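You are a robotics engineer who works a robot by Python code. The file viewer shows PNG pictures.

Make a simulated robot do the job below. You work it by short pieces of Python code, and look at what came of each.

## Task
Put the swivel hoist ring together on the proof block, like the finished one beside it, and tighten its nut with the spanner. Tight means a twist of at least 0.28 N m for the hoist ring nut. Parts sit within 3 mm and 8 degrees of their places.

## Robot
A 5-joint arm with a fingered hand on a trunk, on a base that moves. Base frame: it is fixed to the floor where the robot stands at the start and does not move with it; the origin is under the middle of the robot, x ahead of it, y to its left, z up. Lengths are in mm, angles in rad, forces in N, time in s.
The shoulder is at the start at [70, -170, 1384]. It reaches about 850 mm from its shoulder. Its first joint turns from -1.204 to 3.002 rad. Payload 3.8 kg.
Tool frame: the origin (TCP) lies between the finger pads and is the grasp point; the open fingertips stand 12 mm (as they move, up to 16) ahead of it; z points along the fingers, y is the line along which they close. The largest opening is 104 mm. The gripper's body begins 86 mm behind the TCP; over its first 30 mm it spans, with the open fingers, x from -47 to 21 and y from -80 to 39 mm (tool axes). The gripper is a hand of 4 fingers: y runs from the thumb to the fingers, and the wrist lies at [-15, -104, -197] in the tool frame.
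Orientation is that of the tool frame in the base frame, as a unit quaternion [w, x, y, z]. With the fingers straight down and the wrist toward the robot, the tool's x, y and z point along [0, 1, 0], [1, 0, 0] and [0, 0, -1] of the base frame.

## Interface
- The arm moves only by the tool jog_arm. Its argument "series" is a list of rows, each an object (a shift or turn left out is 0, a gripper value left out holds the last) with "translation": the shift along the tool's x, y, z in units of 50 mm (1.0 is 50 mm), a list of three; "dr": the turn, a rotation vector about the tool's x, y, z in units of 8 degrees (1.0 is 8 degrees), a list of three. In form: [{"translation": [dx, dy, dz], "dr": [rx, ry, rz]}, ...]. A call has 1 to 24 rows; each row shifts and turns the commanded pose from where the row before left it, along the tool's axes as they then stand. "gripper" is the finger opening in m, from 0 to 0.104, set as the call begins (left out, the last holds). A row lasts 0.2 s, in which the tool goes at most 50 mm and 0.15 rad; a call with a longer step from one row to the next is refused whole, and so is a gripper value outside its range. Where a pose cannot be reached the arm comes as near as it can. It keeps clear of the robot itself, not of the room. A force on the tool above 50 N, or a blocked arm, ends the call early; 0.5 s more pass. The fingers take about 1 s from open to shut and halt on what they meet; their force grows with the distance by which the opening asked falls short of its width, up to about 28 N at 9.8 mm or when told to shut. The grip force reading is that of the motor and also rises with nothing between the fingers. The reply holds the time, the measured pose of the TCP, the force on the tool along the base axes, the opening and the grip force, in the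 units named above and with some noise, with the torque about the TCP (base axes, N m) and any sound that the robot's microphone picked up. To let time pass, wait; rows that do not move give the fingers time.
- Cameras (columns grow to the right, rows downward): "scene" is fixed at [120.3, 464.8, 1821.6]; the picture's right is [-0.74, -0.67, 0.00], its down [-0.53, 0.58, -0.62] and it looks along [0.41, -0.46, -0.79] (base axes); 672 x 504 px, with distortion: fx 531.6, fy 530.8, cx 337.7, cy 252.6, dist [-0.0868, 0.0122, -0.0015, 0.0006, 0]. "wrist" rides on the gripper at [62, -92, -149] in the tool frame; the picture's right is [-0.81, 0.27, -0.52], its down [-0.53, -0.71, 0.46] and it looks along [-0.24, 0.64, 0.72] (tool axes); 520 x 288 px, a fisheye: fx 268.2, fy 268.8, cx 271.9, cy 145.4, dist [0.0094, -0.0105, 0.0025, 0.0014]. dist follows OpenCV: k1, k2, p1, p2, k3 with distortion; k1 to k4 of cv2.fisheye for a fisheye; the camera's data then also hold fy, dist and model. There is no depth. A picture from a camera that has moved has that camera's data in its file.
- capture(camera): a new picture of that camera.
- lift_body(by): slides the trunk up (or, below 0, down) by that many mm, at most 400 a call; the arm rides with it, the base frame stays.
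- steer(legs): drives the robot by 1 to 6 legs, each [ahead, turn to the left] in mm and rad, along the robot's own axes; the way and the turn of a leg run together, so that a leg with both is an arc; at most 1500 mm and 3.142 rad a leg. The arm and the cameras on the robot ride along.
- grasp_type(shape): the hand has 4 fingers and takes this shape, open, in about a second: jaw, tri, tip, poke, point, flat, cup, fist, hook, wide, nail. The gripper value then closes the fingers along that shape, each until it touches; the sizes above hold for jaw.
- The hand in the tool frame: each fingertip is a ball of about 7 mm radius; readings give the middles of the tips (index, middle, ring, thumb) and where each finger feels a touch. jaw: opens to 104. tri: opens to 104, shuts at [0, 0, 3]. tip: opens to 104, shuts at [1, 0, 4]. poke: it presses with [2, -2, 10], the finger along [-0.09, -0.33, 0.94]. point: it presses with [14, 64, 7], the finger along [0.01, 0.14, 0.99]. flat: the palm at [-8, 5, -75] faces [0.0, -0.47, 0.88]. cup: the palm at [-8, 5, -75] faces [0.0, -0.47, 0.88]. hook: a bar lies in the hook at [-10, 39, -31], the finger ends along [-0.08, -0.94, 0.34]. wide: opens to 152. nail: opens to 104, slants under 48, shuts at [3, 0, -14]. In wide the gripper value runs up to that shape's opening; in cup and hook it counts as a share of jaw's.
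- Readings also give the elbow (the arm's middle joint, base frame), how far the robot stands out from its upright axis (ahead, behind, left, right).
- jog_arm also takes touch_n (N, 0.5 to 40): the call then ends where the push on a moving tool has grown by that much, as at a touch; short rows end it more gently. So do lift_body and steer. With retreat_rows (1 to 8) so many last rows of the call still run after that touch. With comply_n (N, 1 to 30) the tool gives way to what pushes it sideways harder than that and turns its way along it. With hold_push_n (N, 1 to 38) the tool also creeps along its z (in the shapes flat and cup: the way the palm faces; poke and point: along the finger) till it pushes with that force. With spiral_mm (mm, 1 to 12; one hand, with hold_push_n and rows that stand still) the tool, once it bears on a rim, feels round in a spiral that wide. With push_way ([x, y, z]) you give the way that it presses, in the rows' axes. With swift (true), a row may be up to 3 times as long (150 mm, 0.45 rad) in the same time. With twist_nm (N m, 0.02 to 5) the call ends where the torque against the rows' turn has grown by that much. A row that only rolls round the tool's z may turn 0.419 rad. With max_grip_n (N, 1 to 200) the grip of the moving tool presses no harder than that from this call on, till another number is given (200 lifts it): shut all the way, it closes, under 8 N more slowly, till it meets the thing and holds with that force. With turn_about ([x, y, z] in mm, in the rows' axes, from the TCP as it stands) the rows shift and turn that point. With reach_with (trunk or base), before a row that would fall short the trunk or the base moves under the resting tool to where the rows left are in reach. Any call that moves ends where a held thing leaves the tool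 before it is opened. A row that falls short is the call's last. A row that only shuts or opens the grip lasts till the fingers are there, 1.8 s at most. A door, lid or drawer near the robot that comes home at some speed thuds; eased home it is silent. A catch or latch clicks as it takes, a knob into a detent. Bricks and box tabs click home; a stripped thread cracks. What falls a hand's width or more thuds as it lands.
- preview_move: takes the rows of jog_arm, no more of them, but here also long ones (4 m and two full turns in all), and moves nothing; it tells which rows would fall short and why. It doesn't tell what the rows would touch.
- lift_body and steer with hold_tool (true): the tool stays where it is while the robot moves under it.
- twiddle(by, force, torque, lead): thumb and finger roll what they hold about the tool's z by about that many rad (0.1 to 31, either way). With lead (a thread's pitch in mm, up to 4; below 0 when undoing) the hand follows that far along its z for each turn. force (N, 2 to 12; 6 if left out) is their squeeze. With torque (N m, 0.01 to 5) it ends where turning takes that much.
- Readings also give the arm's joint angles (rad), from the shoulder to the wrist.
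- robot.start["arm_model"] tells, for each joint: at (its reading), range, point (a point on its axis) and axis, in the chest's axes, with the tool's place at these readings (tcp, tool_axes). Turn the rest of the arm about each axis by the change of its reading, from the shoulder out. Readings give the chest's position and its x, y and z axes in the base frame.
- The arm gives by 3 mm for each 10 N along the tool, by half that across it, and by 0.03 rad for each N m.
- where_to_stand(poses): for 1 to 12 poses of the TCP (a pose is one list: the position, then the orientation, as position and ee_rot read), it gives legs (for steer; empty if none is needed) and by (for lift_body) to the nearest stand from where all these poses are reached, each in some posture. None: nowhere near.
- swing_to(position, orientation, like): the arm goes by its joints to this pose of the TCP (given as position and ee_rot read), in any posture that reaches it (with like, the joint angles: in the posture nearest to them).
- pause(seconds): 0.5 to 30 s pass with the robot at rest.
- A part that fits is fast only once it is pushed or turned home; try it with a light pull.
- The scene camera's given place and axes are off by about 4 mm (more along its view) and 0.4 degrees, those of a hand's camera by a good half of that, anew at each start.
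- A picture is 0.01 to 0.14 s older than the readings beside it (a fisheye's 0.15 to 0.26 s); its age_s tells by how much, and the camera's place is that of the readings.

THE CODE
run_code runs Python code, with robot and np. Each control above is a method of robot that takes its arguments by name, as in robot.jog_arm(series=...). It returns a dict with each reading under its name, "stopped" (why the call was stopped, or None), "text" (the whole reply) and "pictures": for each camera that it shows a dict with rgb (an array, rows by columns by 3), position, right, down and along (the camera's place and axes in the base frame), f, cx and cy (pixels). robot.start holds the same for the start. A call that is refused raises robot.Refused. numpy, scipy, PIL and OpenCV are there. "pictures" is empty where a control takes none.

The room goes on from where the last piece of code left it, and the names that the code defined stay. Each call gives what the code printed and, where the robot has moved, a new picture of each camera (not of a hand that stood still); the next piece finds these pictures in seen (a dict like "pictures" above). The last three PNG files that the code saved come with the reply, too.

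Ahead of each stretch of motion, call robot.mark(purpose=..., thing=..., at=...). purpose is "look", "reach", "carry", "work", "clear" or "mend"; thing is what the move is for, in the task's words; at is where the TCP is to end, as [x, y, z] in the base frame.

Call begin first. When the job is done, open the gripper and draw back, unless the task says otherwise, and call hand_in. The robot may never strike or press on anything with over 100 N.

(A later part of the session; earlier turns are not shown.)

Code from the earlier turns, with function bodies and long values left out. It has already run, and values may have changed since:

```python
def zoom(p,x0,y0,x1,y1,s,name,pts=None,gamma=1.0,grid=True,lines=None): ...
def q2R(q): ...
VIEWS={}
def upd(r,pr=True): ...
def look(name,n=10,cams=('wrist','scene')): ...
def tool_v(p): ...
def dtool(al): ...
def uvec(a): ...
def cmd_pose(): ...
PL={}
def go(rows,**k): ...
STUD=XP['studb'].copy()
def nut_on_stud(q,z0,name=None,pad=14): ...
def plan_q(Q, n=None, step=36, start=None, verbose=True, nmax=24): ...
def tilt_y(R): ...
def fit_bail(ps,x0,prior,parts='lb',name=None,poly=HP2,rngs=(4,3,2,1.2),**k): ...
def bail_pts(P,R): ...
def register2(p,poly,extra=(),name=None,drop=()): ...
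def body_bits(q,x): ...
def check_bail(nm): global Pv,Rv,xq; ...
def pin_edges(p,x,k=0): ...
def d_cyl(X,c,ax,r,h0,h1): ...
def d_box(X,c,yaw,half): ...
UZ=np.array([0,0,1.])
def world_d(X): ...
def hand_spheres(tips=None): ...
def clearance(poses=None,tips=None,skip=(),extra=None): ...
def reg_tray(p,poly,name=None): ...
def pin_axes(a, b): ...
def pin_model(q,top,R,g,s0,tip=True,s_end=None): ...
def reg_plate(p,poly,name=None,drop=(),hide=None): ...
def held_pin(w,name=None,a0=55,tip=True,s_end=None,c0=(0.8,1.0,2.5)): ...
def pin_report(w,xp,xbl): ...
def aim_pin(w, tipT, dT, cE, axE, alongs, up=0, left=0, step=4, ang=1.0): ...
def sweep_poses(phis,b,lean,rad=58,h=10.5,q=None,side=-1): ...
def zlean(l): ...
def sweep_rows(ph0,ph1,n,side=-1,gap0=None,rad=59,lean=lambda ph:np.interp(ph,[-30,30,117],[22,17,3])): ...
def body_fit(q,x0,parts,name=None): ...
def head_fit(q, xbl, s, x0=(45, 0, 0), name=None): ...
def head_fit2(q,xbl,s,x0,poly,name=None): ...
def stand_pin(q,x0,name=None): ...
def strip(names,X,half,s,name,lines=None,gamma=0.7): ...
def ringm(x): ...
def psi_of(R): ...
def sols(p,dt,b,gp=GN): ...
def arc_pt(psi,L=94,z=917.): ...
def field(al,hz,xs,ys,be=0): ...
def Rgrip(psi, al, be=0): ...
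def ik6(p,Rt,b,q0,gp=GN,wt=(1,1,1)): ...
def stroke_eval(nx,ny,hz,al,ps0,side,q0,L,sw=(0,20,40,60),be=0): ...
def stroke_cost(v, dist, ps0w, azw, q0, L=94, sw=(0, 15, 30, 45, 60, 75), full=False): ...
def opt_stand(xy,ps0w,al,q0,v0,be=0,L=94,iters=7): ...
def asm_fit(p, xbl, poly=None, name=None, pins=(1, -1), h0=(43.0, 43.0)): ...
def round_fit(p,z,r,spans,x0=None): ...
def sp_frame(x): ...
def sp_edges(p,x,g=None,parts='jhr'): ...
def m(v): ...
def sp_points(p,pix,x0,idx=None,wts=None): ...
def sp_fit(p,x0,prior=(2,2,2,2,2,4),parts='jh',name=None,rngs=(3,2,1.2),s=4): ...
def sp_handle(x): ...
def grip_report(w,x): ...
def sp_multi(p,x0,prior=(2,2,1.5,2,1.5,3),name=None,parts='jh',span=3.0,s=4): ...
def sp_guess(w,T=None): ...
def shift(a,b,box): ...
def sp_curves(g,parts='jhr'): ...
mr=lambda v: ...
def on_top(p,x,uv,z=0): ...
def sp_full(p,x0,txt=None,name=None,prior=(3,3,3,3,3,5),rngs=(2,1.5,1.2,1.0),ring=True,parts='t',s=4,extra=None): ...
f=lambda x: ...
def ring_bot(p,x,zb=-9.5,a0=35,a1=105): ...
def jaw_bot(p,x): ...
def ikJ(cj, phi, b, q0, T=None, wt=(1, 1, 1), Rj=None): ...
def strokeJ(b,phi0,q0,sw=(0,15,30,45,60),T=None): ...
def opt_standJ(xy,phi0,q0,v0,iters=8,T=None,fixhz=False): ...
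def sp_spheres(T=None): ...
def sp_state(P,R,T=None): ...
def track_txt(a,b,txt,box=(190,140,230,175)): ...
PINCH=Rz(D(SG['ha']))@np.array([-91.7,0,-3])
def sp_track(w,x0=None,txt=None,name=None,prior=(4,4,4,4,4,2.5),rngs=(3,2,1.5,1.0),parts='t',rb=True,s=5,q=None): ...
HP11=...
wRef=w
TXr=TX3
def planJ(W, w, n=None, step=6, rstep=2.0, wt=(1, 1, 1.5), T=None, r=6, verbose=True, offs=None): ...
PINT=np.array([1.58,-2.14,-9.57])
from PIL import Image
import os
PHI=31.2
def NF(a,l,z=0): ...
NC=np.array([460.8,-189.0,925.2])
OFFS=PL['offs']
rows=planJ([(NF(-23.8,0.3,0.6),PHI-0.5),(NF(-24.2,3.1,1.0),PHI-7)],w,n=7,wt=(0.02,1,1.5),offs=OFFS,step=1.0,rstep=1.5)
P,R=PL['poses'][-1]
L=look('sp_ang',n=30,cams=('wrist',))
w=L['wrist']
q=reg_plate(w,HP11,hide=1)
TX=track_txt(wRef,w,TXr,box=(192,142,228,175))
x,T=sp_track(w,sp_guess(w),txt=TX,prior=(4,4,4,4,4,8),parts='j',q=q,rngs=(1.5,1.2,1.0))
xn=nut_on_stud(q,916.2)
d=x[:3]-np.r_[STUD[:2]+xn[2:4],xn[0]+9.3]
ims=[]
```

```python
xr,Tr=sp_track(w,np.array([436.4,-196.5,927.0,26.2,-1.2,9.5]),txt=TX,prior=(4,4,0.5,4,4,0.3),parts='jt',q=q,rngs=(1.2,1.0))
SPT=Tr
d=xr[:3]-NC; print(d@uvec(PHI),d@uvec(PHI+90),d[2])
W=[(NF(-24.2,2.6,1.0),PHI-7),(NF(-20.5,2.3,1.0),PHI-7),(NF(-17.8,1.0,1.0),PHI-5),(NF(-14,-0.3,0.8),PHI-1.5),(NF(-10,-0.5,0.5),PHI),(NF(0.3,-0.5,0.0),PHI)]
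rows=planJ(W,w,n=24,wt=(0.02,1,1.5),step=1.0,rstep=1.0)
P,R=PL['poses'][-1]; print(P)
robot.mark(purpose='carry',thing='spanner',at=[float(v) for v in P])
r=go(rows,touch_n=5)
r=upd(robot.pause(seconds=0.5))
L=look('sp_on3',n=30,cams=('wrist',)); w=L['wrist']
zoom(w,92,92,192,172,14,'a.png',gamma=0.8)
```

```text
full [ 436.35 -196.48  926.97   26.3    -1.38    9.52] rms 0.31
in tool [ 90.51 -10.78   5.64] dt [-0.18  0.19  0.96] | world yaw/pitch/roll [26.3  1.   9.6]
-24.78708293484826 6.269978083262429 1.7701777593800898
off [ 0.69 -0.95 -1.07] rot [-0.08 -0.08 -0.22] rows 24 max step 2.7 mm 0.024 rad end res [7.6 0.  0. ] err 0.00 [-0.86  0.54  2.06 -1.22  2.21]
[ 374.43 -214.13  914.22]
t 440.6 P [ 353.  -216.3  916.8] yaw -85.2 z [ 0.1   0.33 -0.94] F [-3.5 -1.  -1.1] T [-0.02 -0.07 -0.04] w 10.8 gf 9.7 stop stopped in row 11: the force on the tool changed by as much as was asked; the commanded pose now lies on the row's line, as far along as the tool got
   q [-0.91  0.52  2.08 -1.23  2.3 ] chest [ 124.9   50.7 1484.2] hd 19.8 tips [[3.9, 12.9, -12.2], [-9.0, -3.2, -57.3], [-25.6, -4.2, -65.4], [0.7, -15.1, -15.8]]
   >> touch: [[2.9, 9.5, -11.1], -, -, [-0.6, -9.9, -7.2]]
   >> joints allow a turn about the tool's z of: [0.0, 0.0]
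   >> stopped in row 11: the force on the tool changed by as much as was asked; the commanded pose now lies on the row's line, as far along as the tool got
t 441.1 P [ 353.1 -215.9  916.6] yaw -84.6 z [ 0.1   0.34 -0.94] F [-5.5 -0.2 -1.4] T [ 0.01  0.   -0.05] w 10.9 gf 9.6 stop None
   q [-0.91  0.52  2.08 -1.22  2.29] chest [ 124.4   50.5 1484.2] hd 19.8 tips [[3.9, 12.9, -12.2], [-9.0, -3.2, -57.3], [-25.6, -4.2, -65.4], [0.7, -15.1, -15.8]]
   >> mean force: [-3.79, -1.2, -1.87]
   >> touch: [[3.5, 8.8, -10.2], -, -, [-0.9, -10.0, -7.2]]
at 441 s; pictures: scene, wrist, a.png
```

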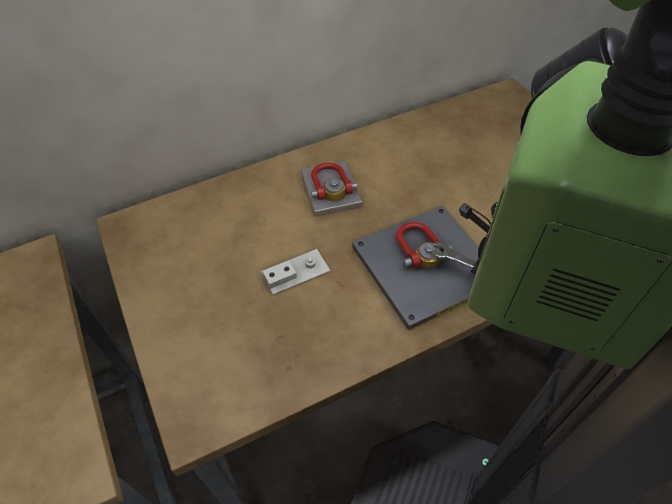

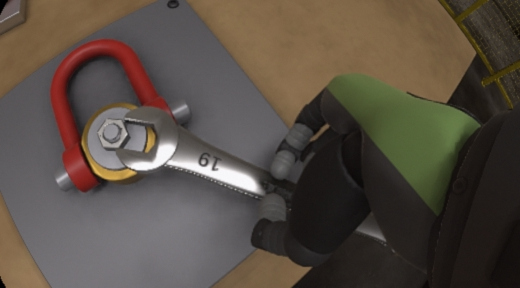

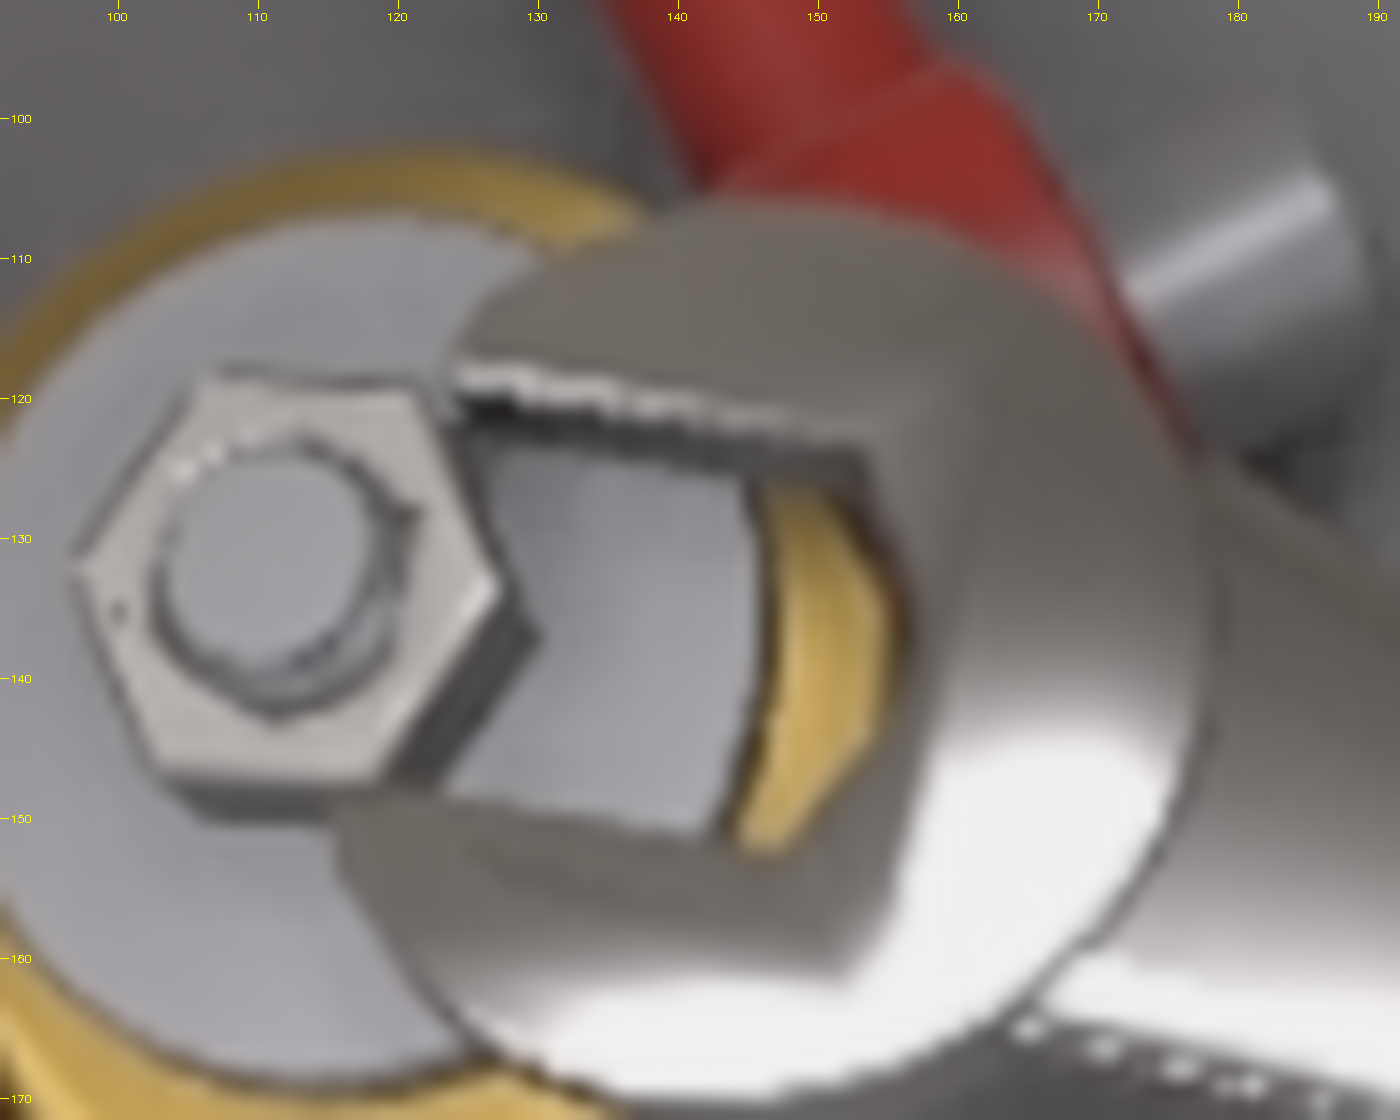

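```python
q=reg_plate(w,HP11,hide=1)
TX=track_txt(wRef,w,TXr,box=(192,142,228,175))
xn=nut_on_stud(q,916.2); print(xn)
g0=sp_guess(w); print(g0)
for rl in (0,3,6,9):
    xx=g0.copy(); xx[5]=rl; xx[4]=-0.26*rl+1
    xr,Tr=sp_track(w,xx,txt=TX,prior=(4,4,1,4,4,0.05),parts='jt',q=q,rngs=(2.5,1.5,1.2,1.0))
    d=xr[:3]-np.r_[STUD[:2]+xn[2:4],xn[0]+9.3]; print('   along',d@uvec(PHI),'left',d@uvec(PHI+90),'up',d[2])
Pc,Rc=cmd_pose(); off,dR=PL['offs']; d=Pc+Rc@SPT[0]-off-NC; print('cmd',d@uvec(PHI),d@uvec(PHI+90),d[2],sp_state(Pc,dR.T@Rc)[1:])
```

```text
fit [ 0.39 -0.43 -0.09  2.45  1.53 -0.06] rms 0.33 px n 53
txt 0.85 0.9 [1.36 3.18]
[(np.float32(11.7), [914.2, 2.2, 0.0, 0.4]), (np.float32(11.4), [914.3, 61.2, -0.0, 0.5]), (np.float32(11.0), [914.2, 2.0, 0.0, 0.5]), (np.float32(5.6), [915.6, 31.9, -0.0, 0.1])]
[914.16   2.22   0.     0.44]
[ 441.79 -198.58  925.6    26.47    0.07    8.45]
full [ 442.84 -199.71  922.39   25.23    4.11    0.  ] rms 0.80
in tool [91.1  -8.57  8.38] dt [-0.19  0.35  0.92] | world yaw/pitch/roll [25.2  4.  -1. ]
   along -20.641126606666937 left 0.6472604728278851 up -1.0685274875672803
full [ 442.2  -199.46  924.67   25.75    1.81    3.  ] rms 0.47
in tool [90.76 -9.6   6.26] dt [-0.17  0.29  0.94] | world yaw/pitch/roll [25.7  2.5  2.5]
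   along -21.059739732660475 left 1.1875999973507898 up 1.2149906746875558
full [ 441.71 -199.32  926.49   26.03   -0.01    6.  ] rms 0.34
in tool [ 90.51 -10.38   4.55] dt [-0.16  0.23  0.96] | world yaw/pitch/roll [26.   1.5  5.8]
   along -21.404445403857153 left 1.5671651325912783 up 3.0356589818428574
full [ 441.35 -199.01  928.54   26.16   -1.      9.  ] rms 0.51
in tool [ 90.42 -11.37   2.7 ] dt [-0.17  0.18  0.97] | world yaw/pitch/roll [26.2  1.3  9. ]
   along -21.552311967182597 left 2.015411857203136 up 5.083198366833699
cmd -17.872107838323107 3.1467779944039265 1.2672841987280208 (np.float64(26.873046838748845), np.float64(2.0759352236265816), np.float64(8.093955460575893))
at 441 s; pictures: scene, wrist
```

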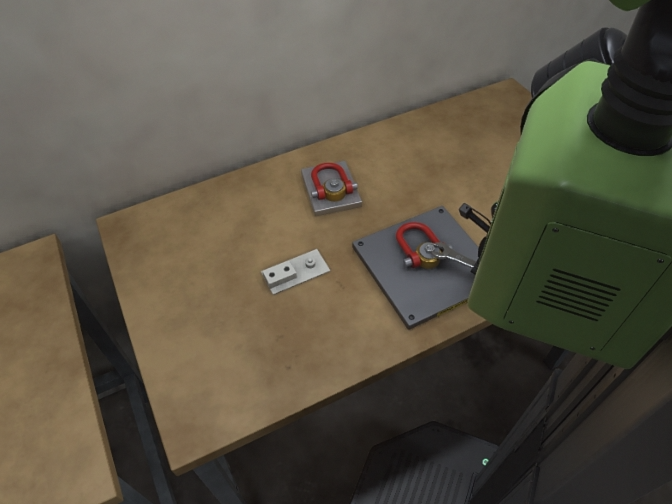

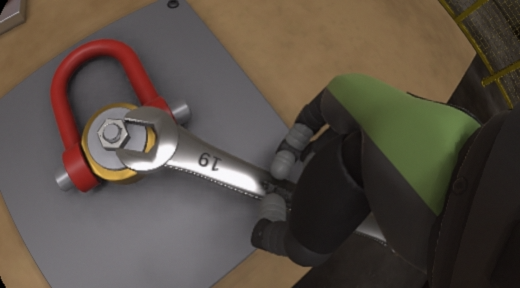

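```python
PHI=31.5; OFFS=PL['offs']
W=[(NF(-16.6,1.2,1.0),PHI-3.5),(NF(-15.8,2.0,1.0),PHI-6.5),(NF(-15.0,0.7,1.0),PHI-3)]
rows=planJ(W,w,n=12,wt=(0.02,1,1.5),step=1.0,rstep=1.0,offs=OFFS)
P,R=PL['poses'][-1]; print(P)
robot.mark(purpose='work',thing='spanner',at=[float(v) for v in P])
r=go(rows,touch_n=5.5)
r=upd(robot.pause(seconds=0.5))
L=look('sp_on4',n=30,cams=('wrist',)); w=L['wrist']
zoom(w,92,92,192,172,14,'a.png',gamma=0.8)
```

```text
off [ 0.69 -0.95 -1.07] rot [-0.08 -0.08 -0.22] rows 12 max step 1.9 mm 0.017 rad end res [8.1 0.  0. ] err 0.00 [-0.9   0.53  2.07 -1.21  2.27]
[ 359.69 -216.86  915.45]
t 443.8 P [ 359.4 -217.2  914.8] yaw -82.8 z [ 0.09  0.33 -0.94] F [-1.1 -1.1 -2. ] T [-0.01 -0.01  0.  ] w 11.2 gf 9.3 stop None
   q [-0.9   0.53  2.07 -1.21  2.27] chest [ 125.4   50.3 1484.5] hd 19.8 tips [[4.1, 11.9, -14.3], [-9.0, -3.2, -57.3], [-25.6, -4.2, -65.4], [2.8, -15.0, -14.4]]
   >> touch: [[2.2, 7.8, -11.7], -, -, [0.5, -10.1, -6.6]]
   >> joints allow a turn about the tool's z of: [0.0, 0.0]
t 444.3 P [ 359.4 -217.2  914.8] yaw -82.7 z [ 0.09  0.33 -0.94] F [-1.2 -0.6 -2. ] T [ 0.   -0.01 -0.02] w 11.2 gf 9.1 stop None
   q [-0.9   0.53  2.07 -1.21  2.27] chest [ 125.3   50.3 1484.5] hd 19.8 tips [[4.1, 11.9, -14.3], [-9.0, -3.2, -57.3], [-25.6, -4.2, -65.4], [2.8, -15.0, -14.4]]
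   >> mean force: [-1.13, -0.66, -1.34]
   >> touch: [[1.4, 8.2, -12.0], -, -, [-0.4, -10.7, -7.8]]
at 444 s; pictures: scene, wrist, a.png
```

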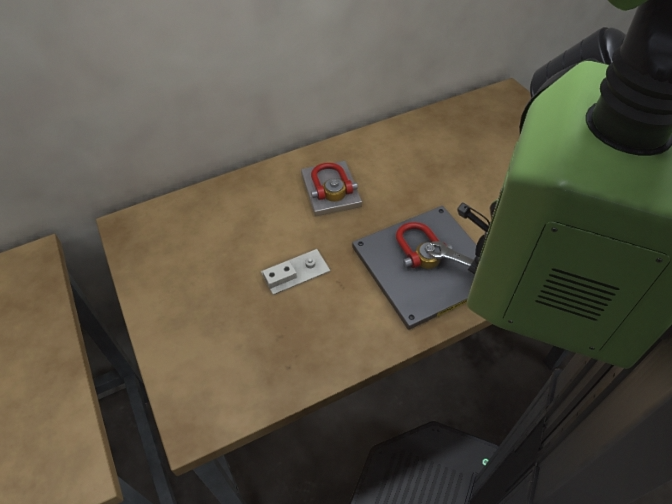

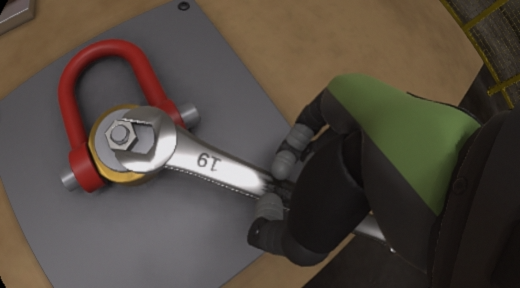

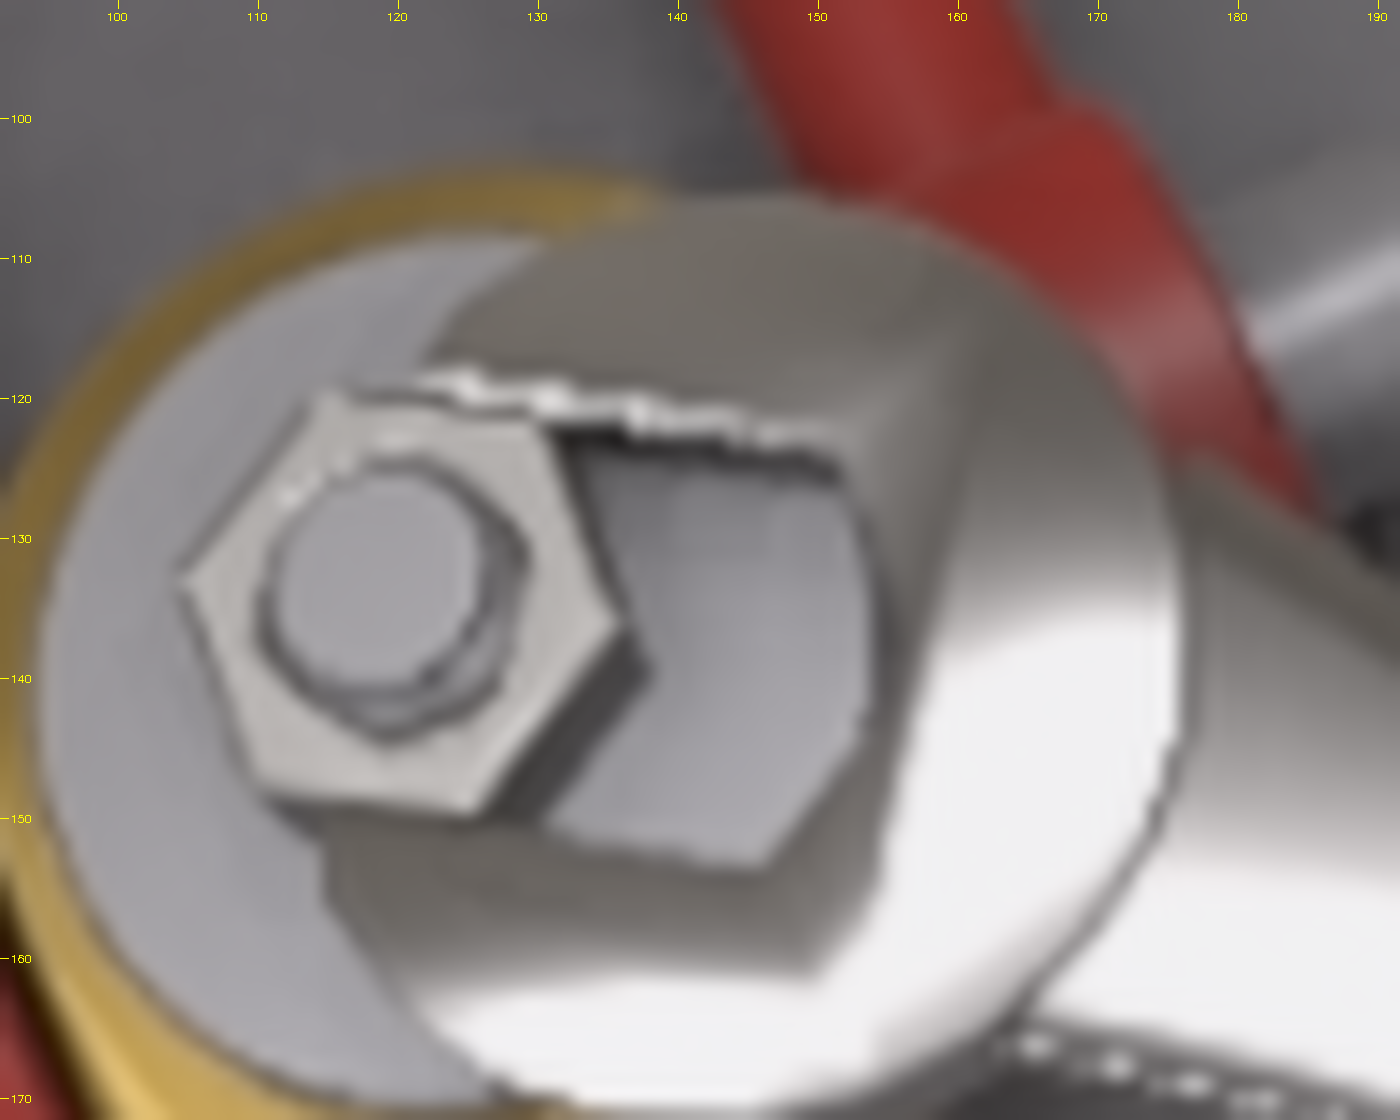

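```python
q=reg_plate(w,HP11,hide=1)
TX=track_txt(wRef,w,TXr,box=(192,142,228,175))
xn=nut_on_stud(q,916.2); print(xn)
g0=sp_guess(w); print(g0)
for rl in (-2,0,2,4):
    xx=g0.copy(); xx[5]=rl; xx[4]=-0.26*rl+1
    xr,Tr=sp_track(w,xx,txt=TX,prior=(4,4,1,4,4,0.05),parts='jt',q=q,rngs=(2.5,1.5,1.2,1.0),name='a.png' if rl==2 else None)
    d=xr[:3]-np.r_[STUD[:2]+xn[2:4],xn[0]+9.3]; print('   along',d@uvec(PHI),'left',d@uvec(PHI+90),'up',d[2])
    if rl==2: x2,T2=xr,Tr
```

```text
fit [ 0.47  0.08 -0.18  1.1   0.56 -0.86] rms 0.28 px n 57
txt 0.79 0.81 [0.12 3.53]
[(np.float32(10.3), [915.5, 1.0, 0.0, 0.7]), (np.float32(9.9), [915.8, 59.8, -0.0, 0.6]), (np.float32(9.5), [915.5, 0.8, 0.0, 0.7]), (np.float32(7.0), [916.0, 28.1, 0.0, 0.3])]
[915.46   0.99   0.02   0.66]
[ 447.99 -196.25  925.07   28.18    0.04    8.09]
full [ 448.67 -196.11  924.48   27.8     2.94   -2.  ] rms 0.44
in tool [ 91.12 -10.64   6.3 ] dt [-0.16  0.37  0.92] | world yaw/pitch/roll [27.8  2.3 -2.7]
   along -13.923335609644889 left 0.6003497266323973 up -0.27860931552402235
full [ 448.48 -196.11  925.2    27.92    1.96    0.  ] rms 0.37
in tool [ 91.02 -10.89   5.6 ] dt [-0.16  0.33  0.93] | world yaw/pitch/roll [27.9  1.9 -0.5]
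   along -14.081247585767233 left 0.7002682328869104 up 0.4434339765872437
full [ 448.3  -196.07  926.06   28.02    0.98    2.  ] rms 0.39
in tool [ 90.95 -11.23   4.79] dt [-0.15  0.3   0.94] | world yaw/pitch/roll [28.   1.5  1.7]
   along -14.217598642018249 left 0.825345037592336 up 1.3007617475963116
full [ 448.1  -195.86  927.61   28.23   -0.52    4.  ] rms 0.49
in tool [ 90.97 -11.95   3.39] dt [-0.14  0.26  0.96] | world yaw/pitch/roll [28.2  0.5  4. ]
   along -14.275533920686424 left 1.110958517665293 up 2.8485738101855986
at 444 s; pictures: a.png
```

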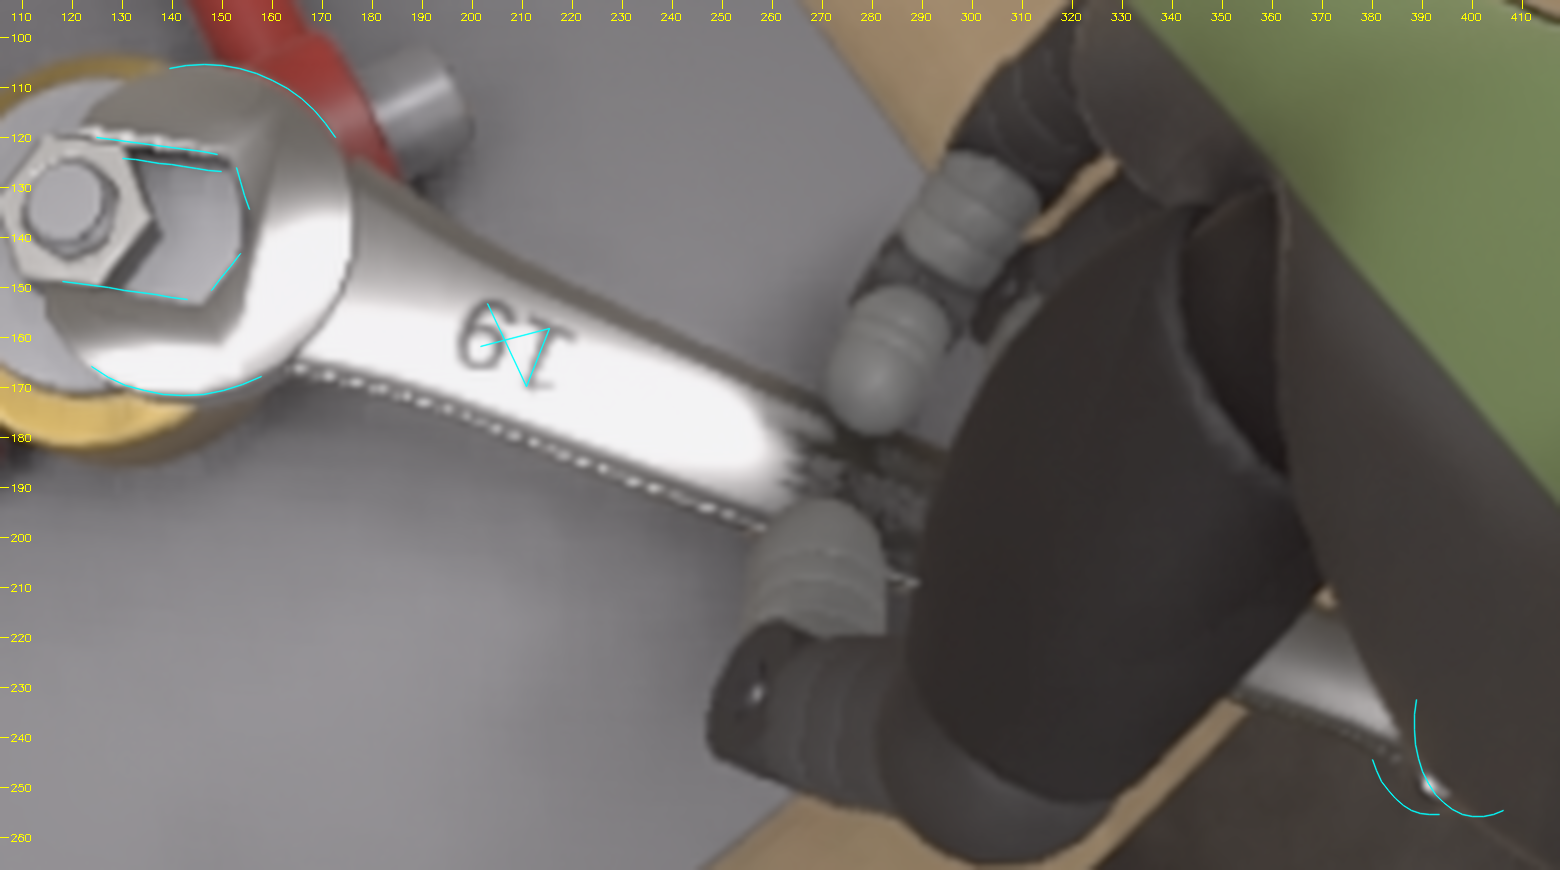

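```python
xx=g0.copy(); xx[5]=1; xx[4]=1.3
xr,Tr=sp_track(w,xx,txt=TX,prior=(4,4,1,4,4,0.05),parts='jt',q=q,rngs=(2.5,1.5,1.2,1.0)); SPT=Tr
NC=np.array([460.8,-189.3,925.2]); PHI=30.8
W=[(NF(-11.5,0.2,0.2),PHI-0.5),(NF(-1.2,0,-0.2),PHI)]
rows=planJ(W,w,n=12,wt=(0.02,1,1.5),step=1.0,rstep=0.8)
P,R=PL['poses'][-1]; print(P)
robot.mark(purpose='carry',thing='spanner',at=[float(v) for v in P])
r=go(rows,touch_n=4.5)
r=upd(robot.pause(seconds=0.5))
L=look('sp_home',n=30,cams=('wrist',)); w=L['wrist']
zoom(w,92,92,192,172,14,'a.png',gamma=0.8)
```

```text
full [ 448.41 -196.12  925.54   27.94    1.51    1.  ] rms 0.39
in tool [ 90.99 -11.     5.28] dt [-0.16  0.32  0.94] | world yaw/pitch/roll [27.9  1.7  0.6]
off [ 0.21 -0.89 -0.26] rot [-0.05 -0.08  0.12] rows 12 max step 1.9 mm 0.019 rad end res [1. 0. 0.] err 0.00 [-0.88  0.54  2.05 -1.16  2.23]
[ 372.27 -214.92  912.31]
t 447.1 P [ 372.8 -215.6  912.6] yaw -79.3 z [ 0.1   0.35 -0.93] F [ 0.1 -0.2 -1.3] T [-0.01  0.   -0.03] w 11.2 gf 9.4 stop None
   q [-0.89  0.55  2.05 -1.16  2.23] chest [ 125.5   50.4 1484.5] hd 19.8 tips [[4.1, 11.9, -14.3], [-9.0, -3.2, -57.3], [-25.6, -4.2, -65.4], [2.8, -15.0, -14.4]]
   >> touch: [[2.7, 8.2, -10.1], -, -, [-0.4, -10.4, -7.0]]
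   >> joints allow a turn about the tool's z of: [0.0, 0.0]
t 447.6 P [ 372.9 -216.   912.7] yaw -79.3 z [ 0.1   0.35 -0.93] F [ 0.7 -1.5 -2.1] T [ 0.03 -0.02 -0.01] w 11.2 gf 9.6 stop None
   q [-0.89  0.55  2.05 -1.16  2.24] chest [ 125.5   50.4 1484.5] hd 19.8 tips [[4.1, 11.9, -14.3], [-9.0, -3.2, -57.3], [-25.6, -4.2, -65.4], [2.8, -15.0, -14.4]]
   >> mean force: [-0.15, -0.37, -1.67]
   >> touch: [[2.4, 7.4, -11.4], -, -, [-0.1, -9.4, -7.2]]
at 448 s; pictures: scene, wrist, a.png
```

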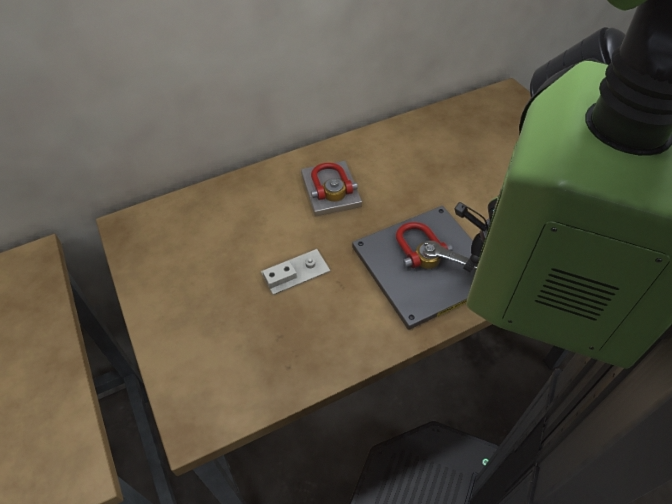

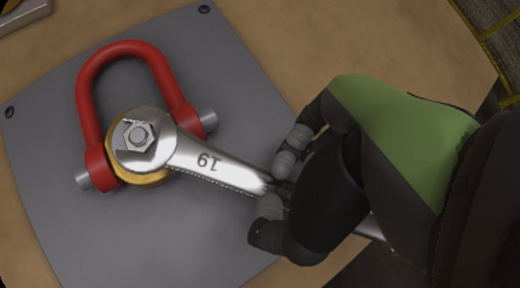

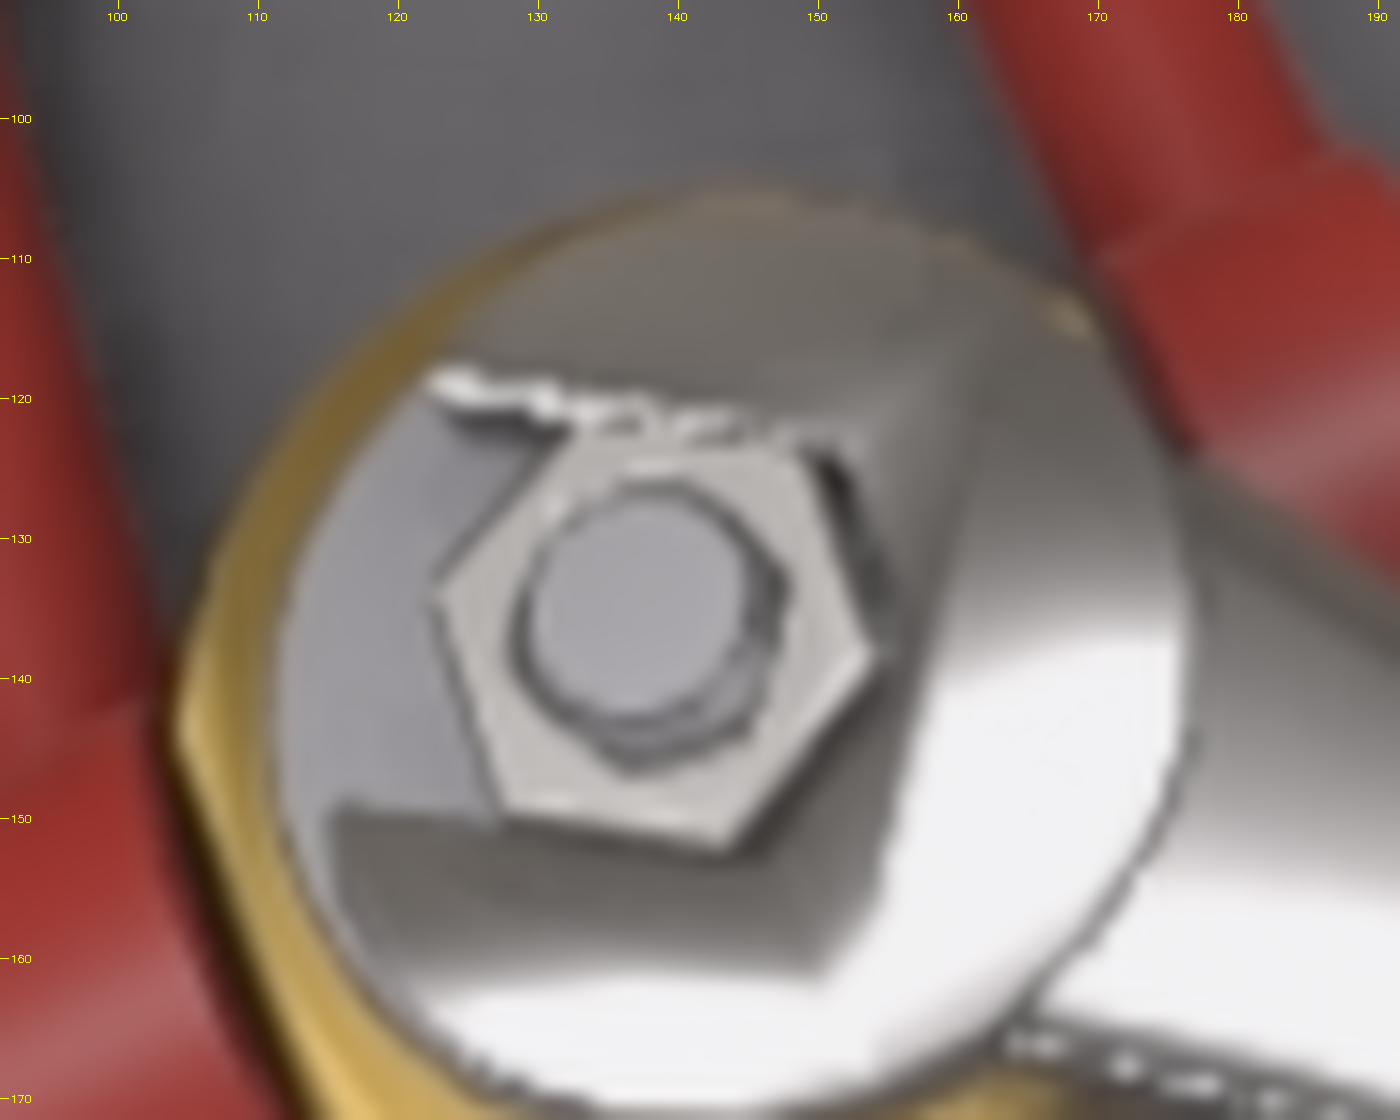

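```python
OFFS=PL['offs']
def stroke(ph0,ph1,n=24,a=-1.2):
    W=[(NC+uvec(ph)*a-UZ*0.2,ph) for ph in np.linspace(ph0,ph1,5)[1:]]
    return planJ(W,w,n=n,wt=(0.02,1,1.5),offs=OFFS)
def nut_torque(r):
    F=np.array(r['mean force'])-np.array([-0.05,-0.2,-1.68]); P=np.array(r['position']); R=q2R(r['ee_rot'])
    arm=(P+R@PINT-NC)/1000; arm2=(P-NC)/1000
    print('F',F,'torque at pinch %.3f'%np.cross(arm,F)[2],'r x F + T %.3f'%(np.cross(arm2,F)[2]+r['ft_torque'][2]),'radial %.2f'%(F[:2]@arm[:2]/np.linalg.norm(arm[:2])))
rows=stroke(30.8,10.8)
P,R=PL['poses'][-1]; print(P)
robot.mark(purpose='work',thing='hoist ring nut',at=[float(v) for v in P])
r=go(rows,touch_n=4.0)
r=upd(robot.pause(seconds=1.0)); nut_torque(r)
L=look('sp_t1',n=20,cams=('wrist',)); w=L['wrist']
zoom(w,92,92,312,222,7,'a.png',gamma=0.8)
q=reg_plate(w,HP11,hide=1); xn=nut_on_stud(q,916.2); print(xn); print(sp_guess(w))
```

```text
off [ 0.21 -0.89 -0.26] rot [-0.05 -0.08  0.12] rows 24 max step 1.8 mm 0.019 rad end res [3.4 0.  0. ] err 0.00 [-0.79  0.4   2.09 -1.36  2.43]
[ 369.08 -182.58  913.31]
t 452.6 P [ 367.2 -185.4  913.5] yaw -99.1 z [ 0.2   0.33 -0.92] F [-0.6 -4.  -3.5] T [ 0.04 -0.02 -0.02] w 4.5 gf 9.6 stop None
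   q [-0.8   0.4   2.09 -1.37  2.43] chest [ 125.8   49.4 1484. ] hd 19.8 tips [[3.0, 8.4, -12.6], [-9.0, -1.4, -58.9], [-25.6, -4.2, -65.4], [3.6, -6.8, -18.8]]
   >> touch: [[0.7, 4.4, -7.5], -, -, [-1.9, 0.0, -12.2]]
   >> joints allow a turn about the tool's z of: [0.0, 0.0]
t 453.6 P [ 367.2 -185.3  913.5] yaw -99.1 z [ 0.2   0.33 -0.92] F [-1.1 -3.5 -1.9] T [0.05 0.01 0.02] w 4.5 gf 9.9 stop None
   q [-0.8   0.4   2.09 -1.37  2.43] chest [ 125.8   49.4 1484. ] hd 19.8 tips [[3.0, 8.4, -12.6], [-9.0, -1.4, -58.9], [-25.6, -4.2, -65.4], [3.6, -6.8, -18.8]]
   >> mean force: [-1.05, -3.51, -1.98]
   >> touch: [[-0.4, 4.0, -8.1], -, -, [-0.6, 0.3, -11.6]]
F [-1.   -3.31 -0.3 ] torque at pinch 0.312 r x F + T 0.334 radial 0.91
fit [-0.35  0.33 -0.87 -0.11 -0.91 -0.48] rms 0.24 px n 49
[(np.float32(11.2), [914.0, -19.7, 0.0, 0.2]), (np.float32(10.5), [914.0, 40.7, 0.1, 0.3]), (np.float32(10.5), [913.9, 40.4, 0.1, 0.3]), (np.float32(5.0), [916.4, 27.5, 0.0, 0.1])]
[914.01 -19.67   0.01   0.19]
[ 458.41 -190.4   924.97   11.34    0.05    3.26]
at 454 s; pictures: scene, wrist, a.png
```

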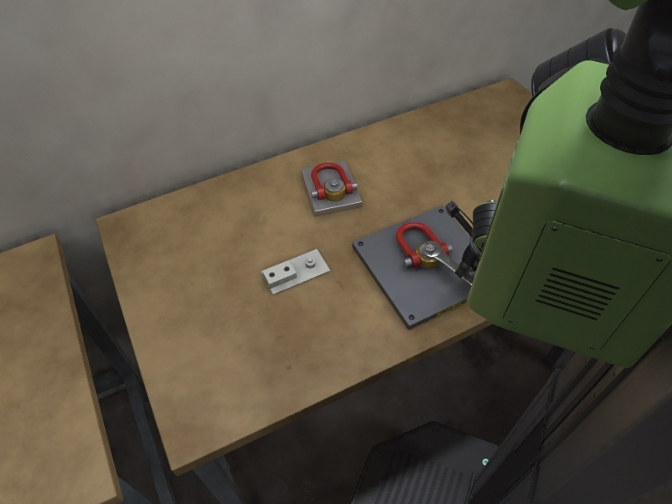

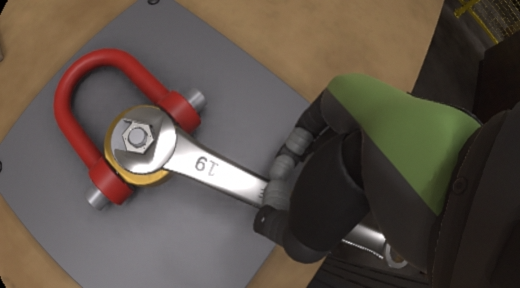

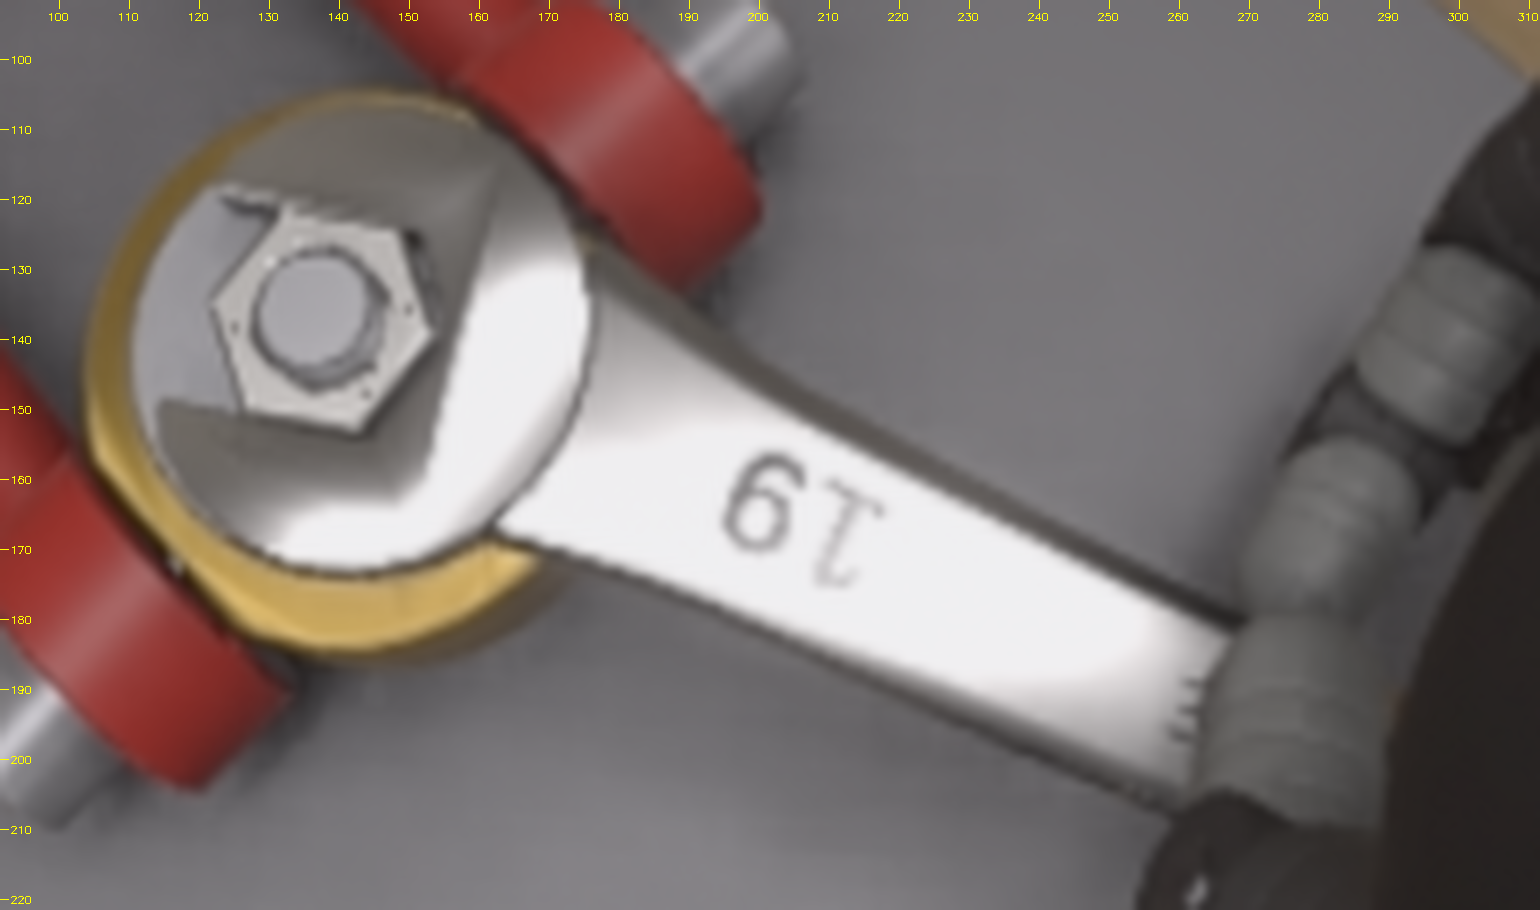

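```python
L=look('sp_t1b',n=30); w=L['wrist']; sA=L['scene']
zoom(w,230,110,430,288,7,'a.png',gamma=0.55)
zoom(sA,410,195,510,305,11,'b.png',gamma=0.55)
q=reg_plate(w,HP11,hide=1)
TX=track_txt(wRef,w,TXr,box=(192,142,228,175))
g0=sp_guess(w)
xf=sp_full(q,g0+np.array([0,0,0,0,-2,-3]),TX,'c.png',prior=(4,4,2,4,6,4),rngs=(3,2,1.5,1.0),ring=False,parts='jt')
Pv,Rv=tool_v(w); c,R=sp_frame(xf); print('pinch in tool',Rv.T@(c+R@PINCH-Pv),'was',PINT)
grip_report(w,xf)
```

```text
fit [-0.38  0.37 -0.9   0.02 -0.72 -0.71] rms 0.25 px n 48
txt 0.71 0.74 [-1.89  7.64]
full [ 458.72 -190.07  925.09    8.95   -4.04   -1.56] rms 0.46
pinch in tool [ 0.13 -2.44 -0.64] was [ 1.58 -2.14 -9.57]
handle yaw -5.6 psi -99.2 handle dir in tool [ 0.99 -0.09  0.1 ] normal in tool [ 0.06 -0.37 -0.93] jaw in tool [ 91.25 -11.36   5.33]
  tip [-90.92 -14.67   4.28] touch [-93.49  -8.59   1.52]
  tip [-106.41  -20.89   50.16] touch None
  tip [-89.62  -2.9   15.66] touch [-93.71  -6.4    6.12]
at 454 s; pictures: a.png, b.png, c.png
```

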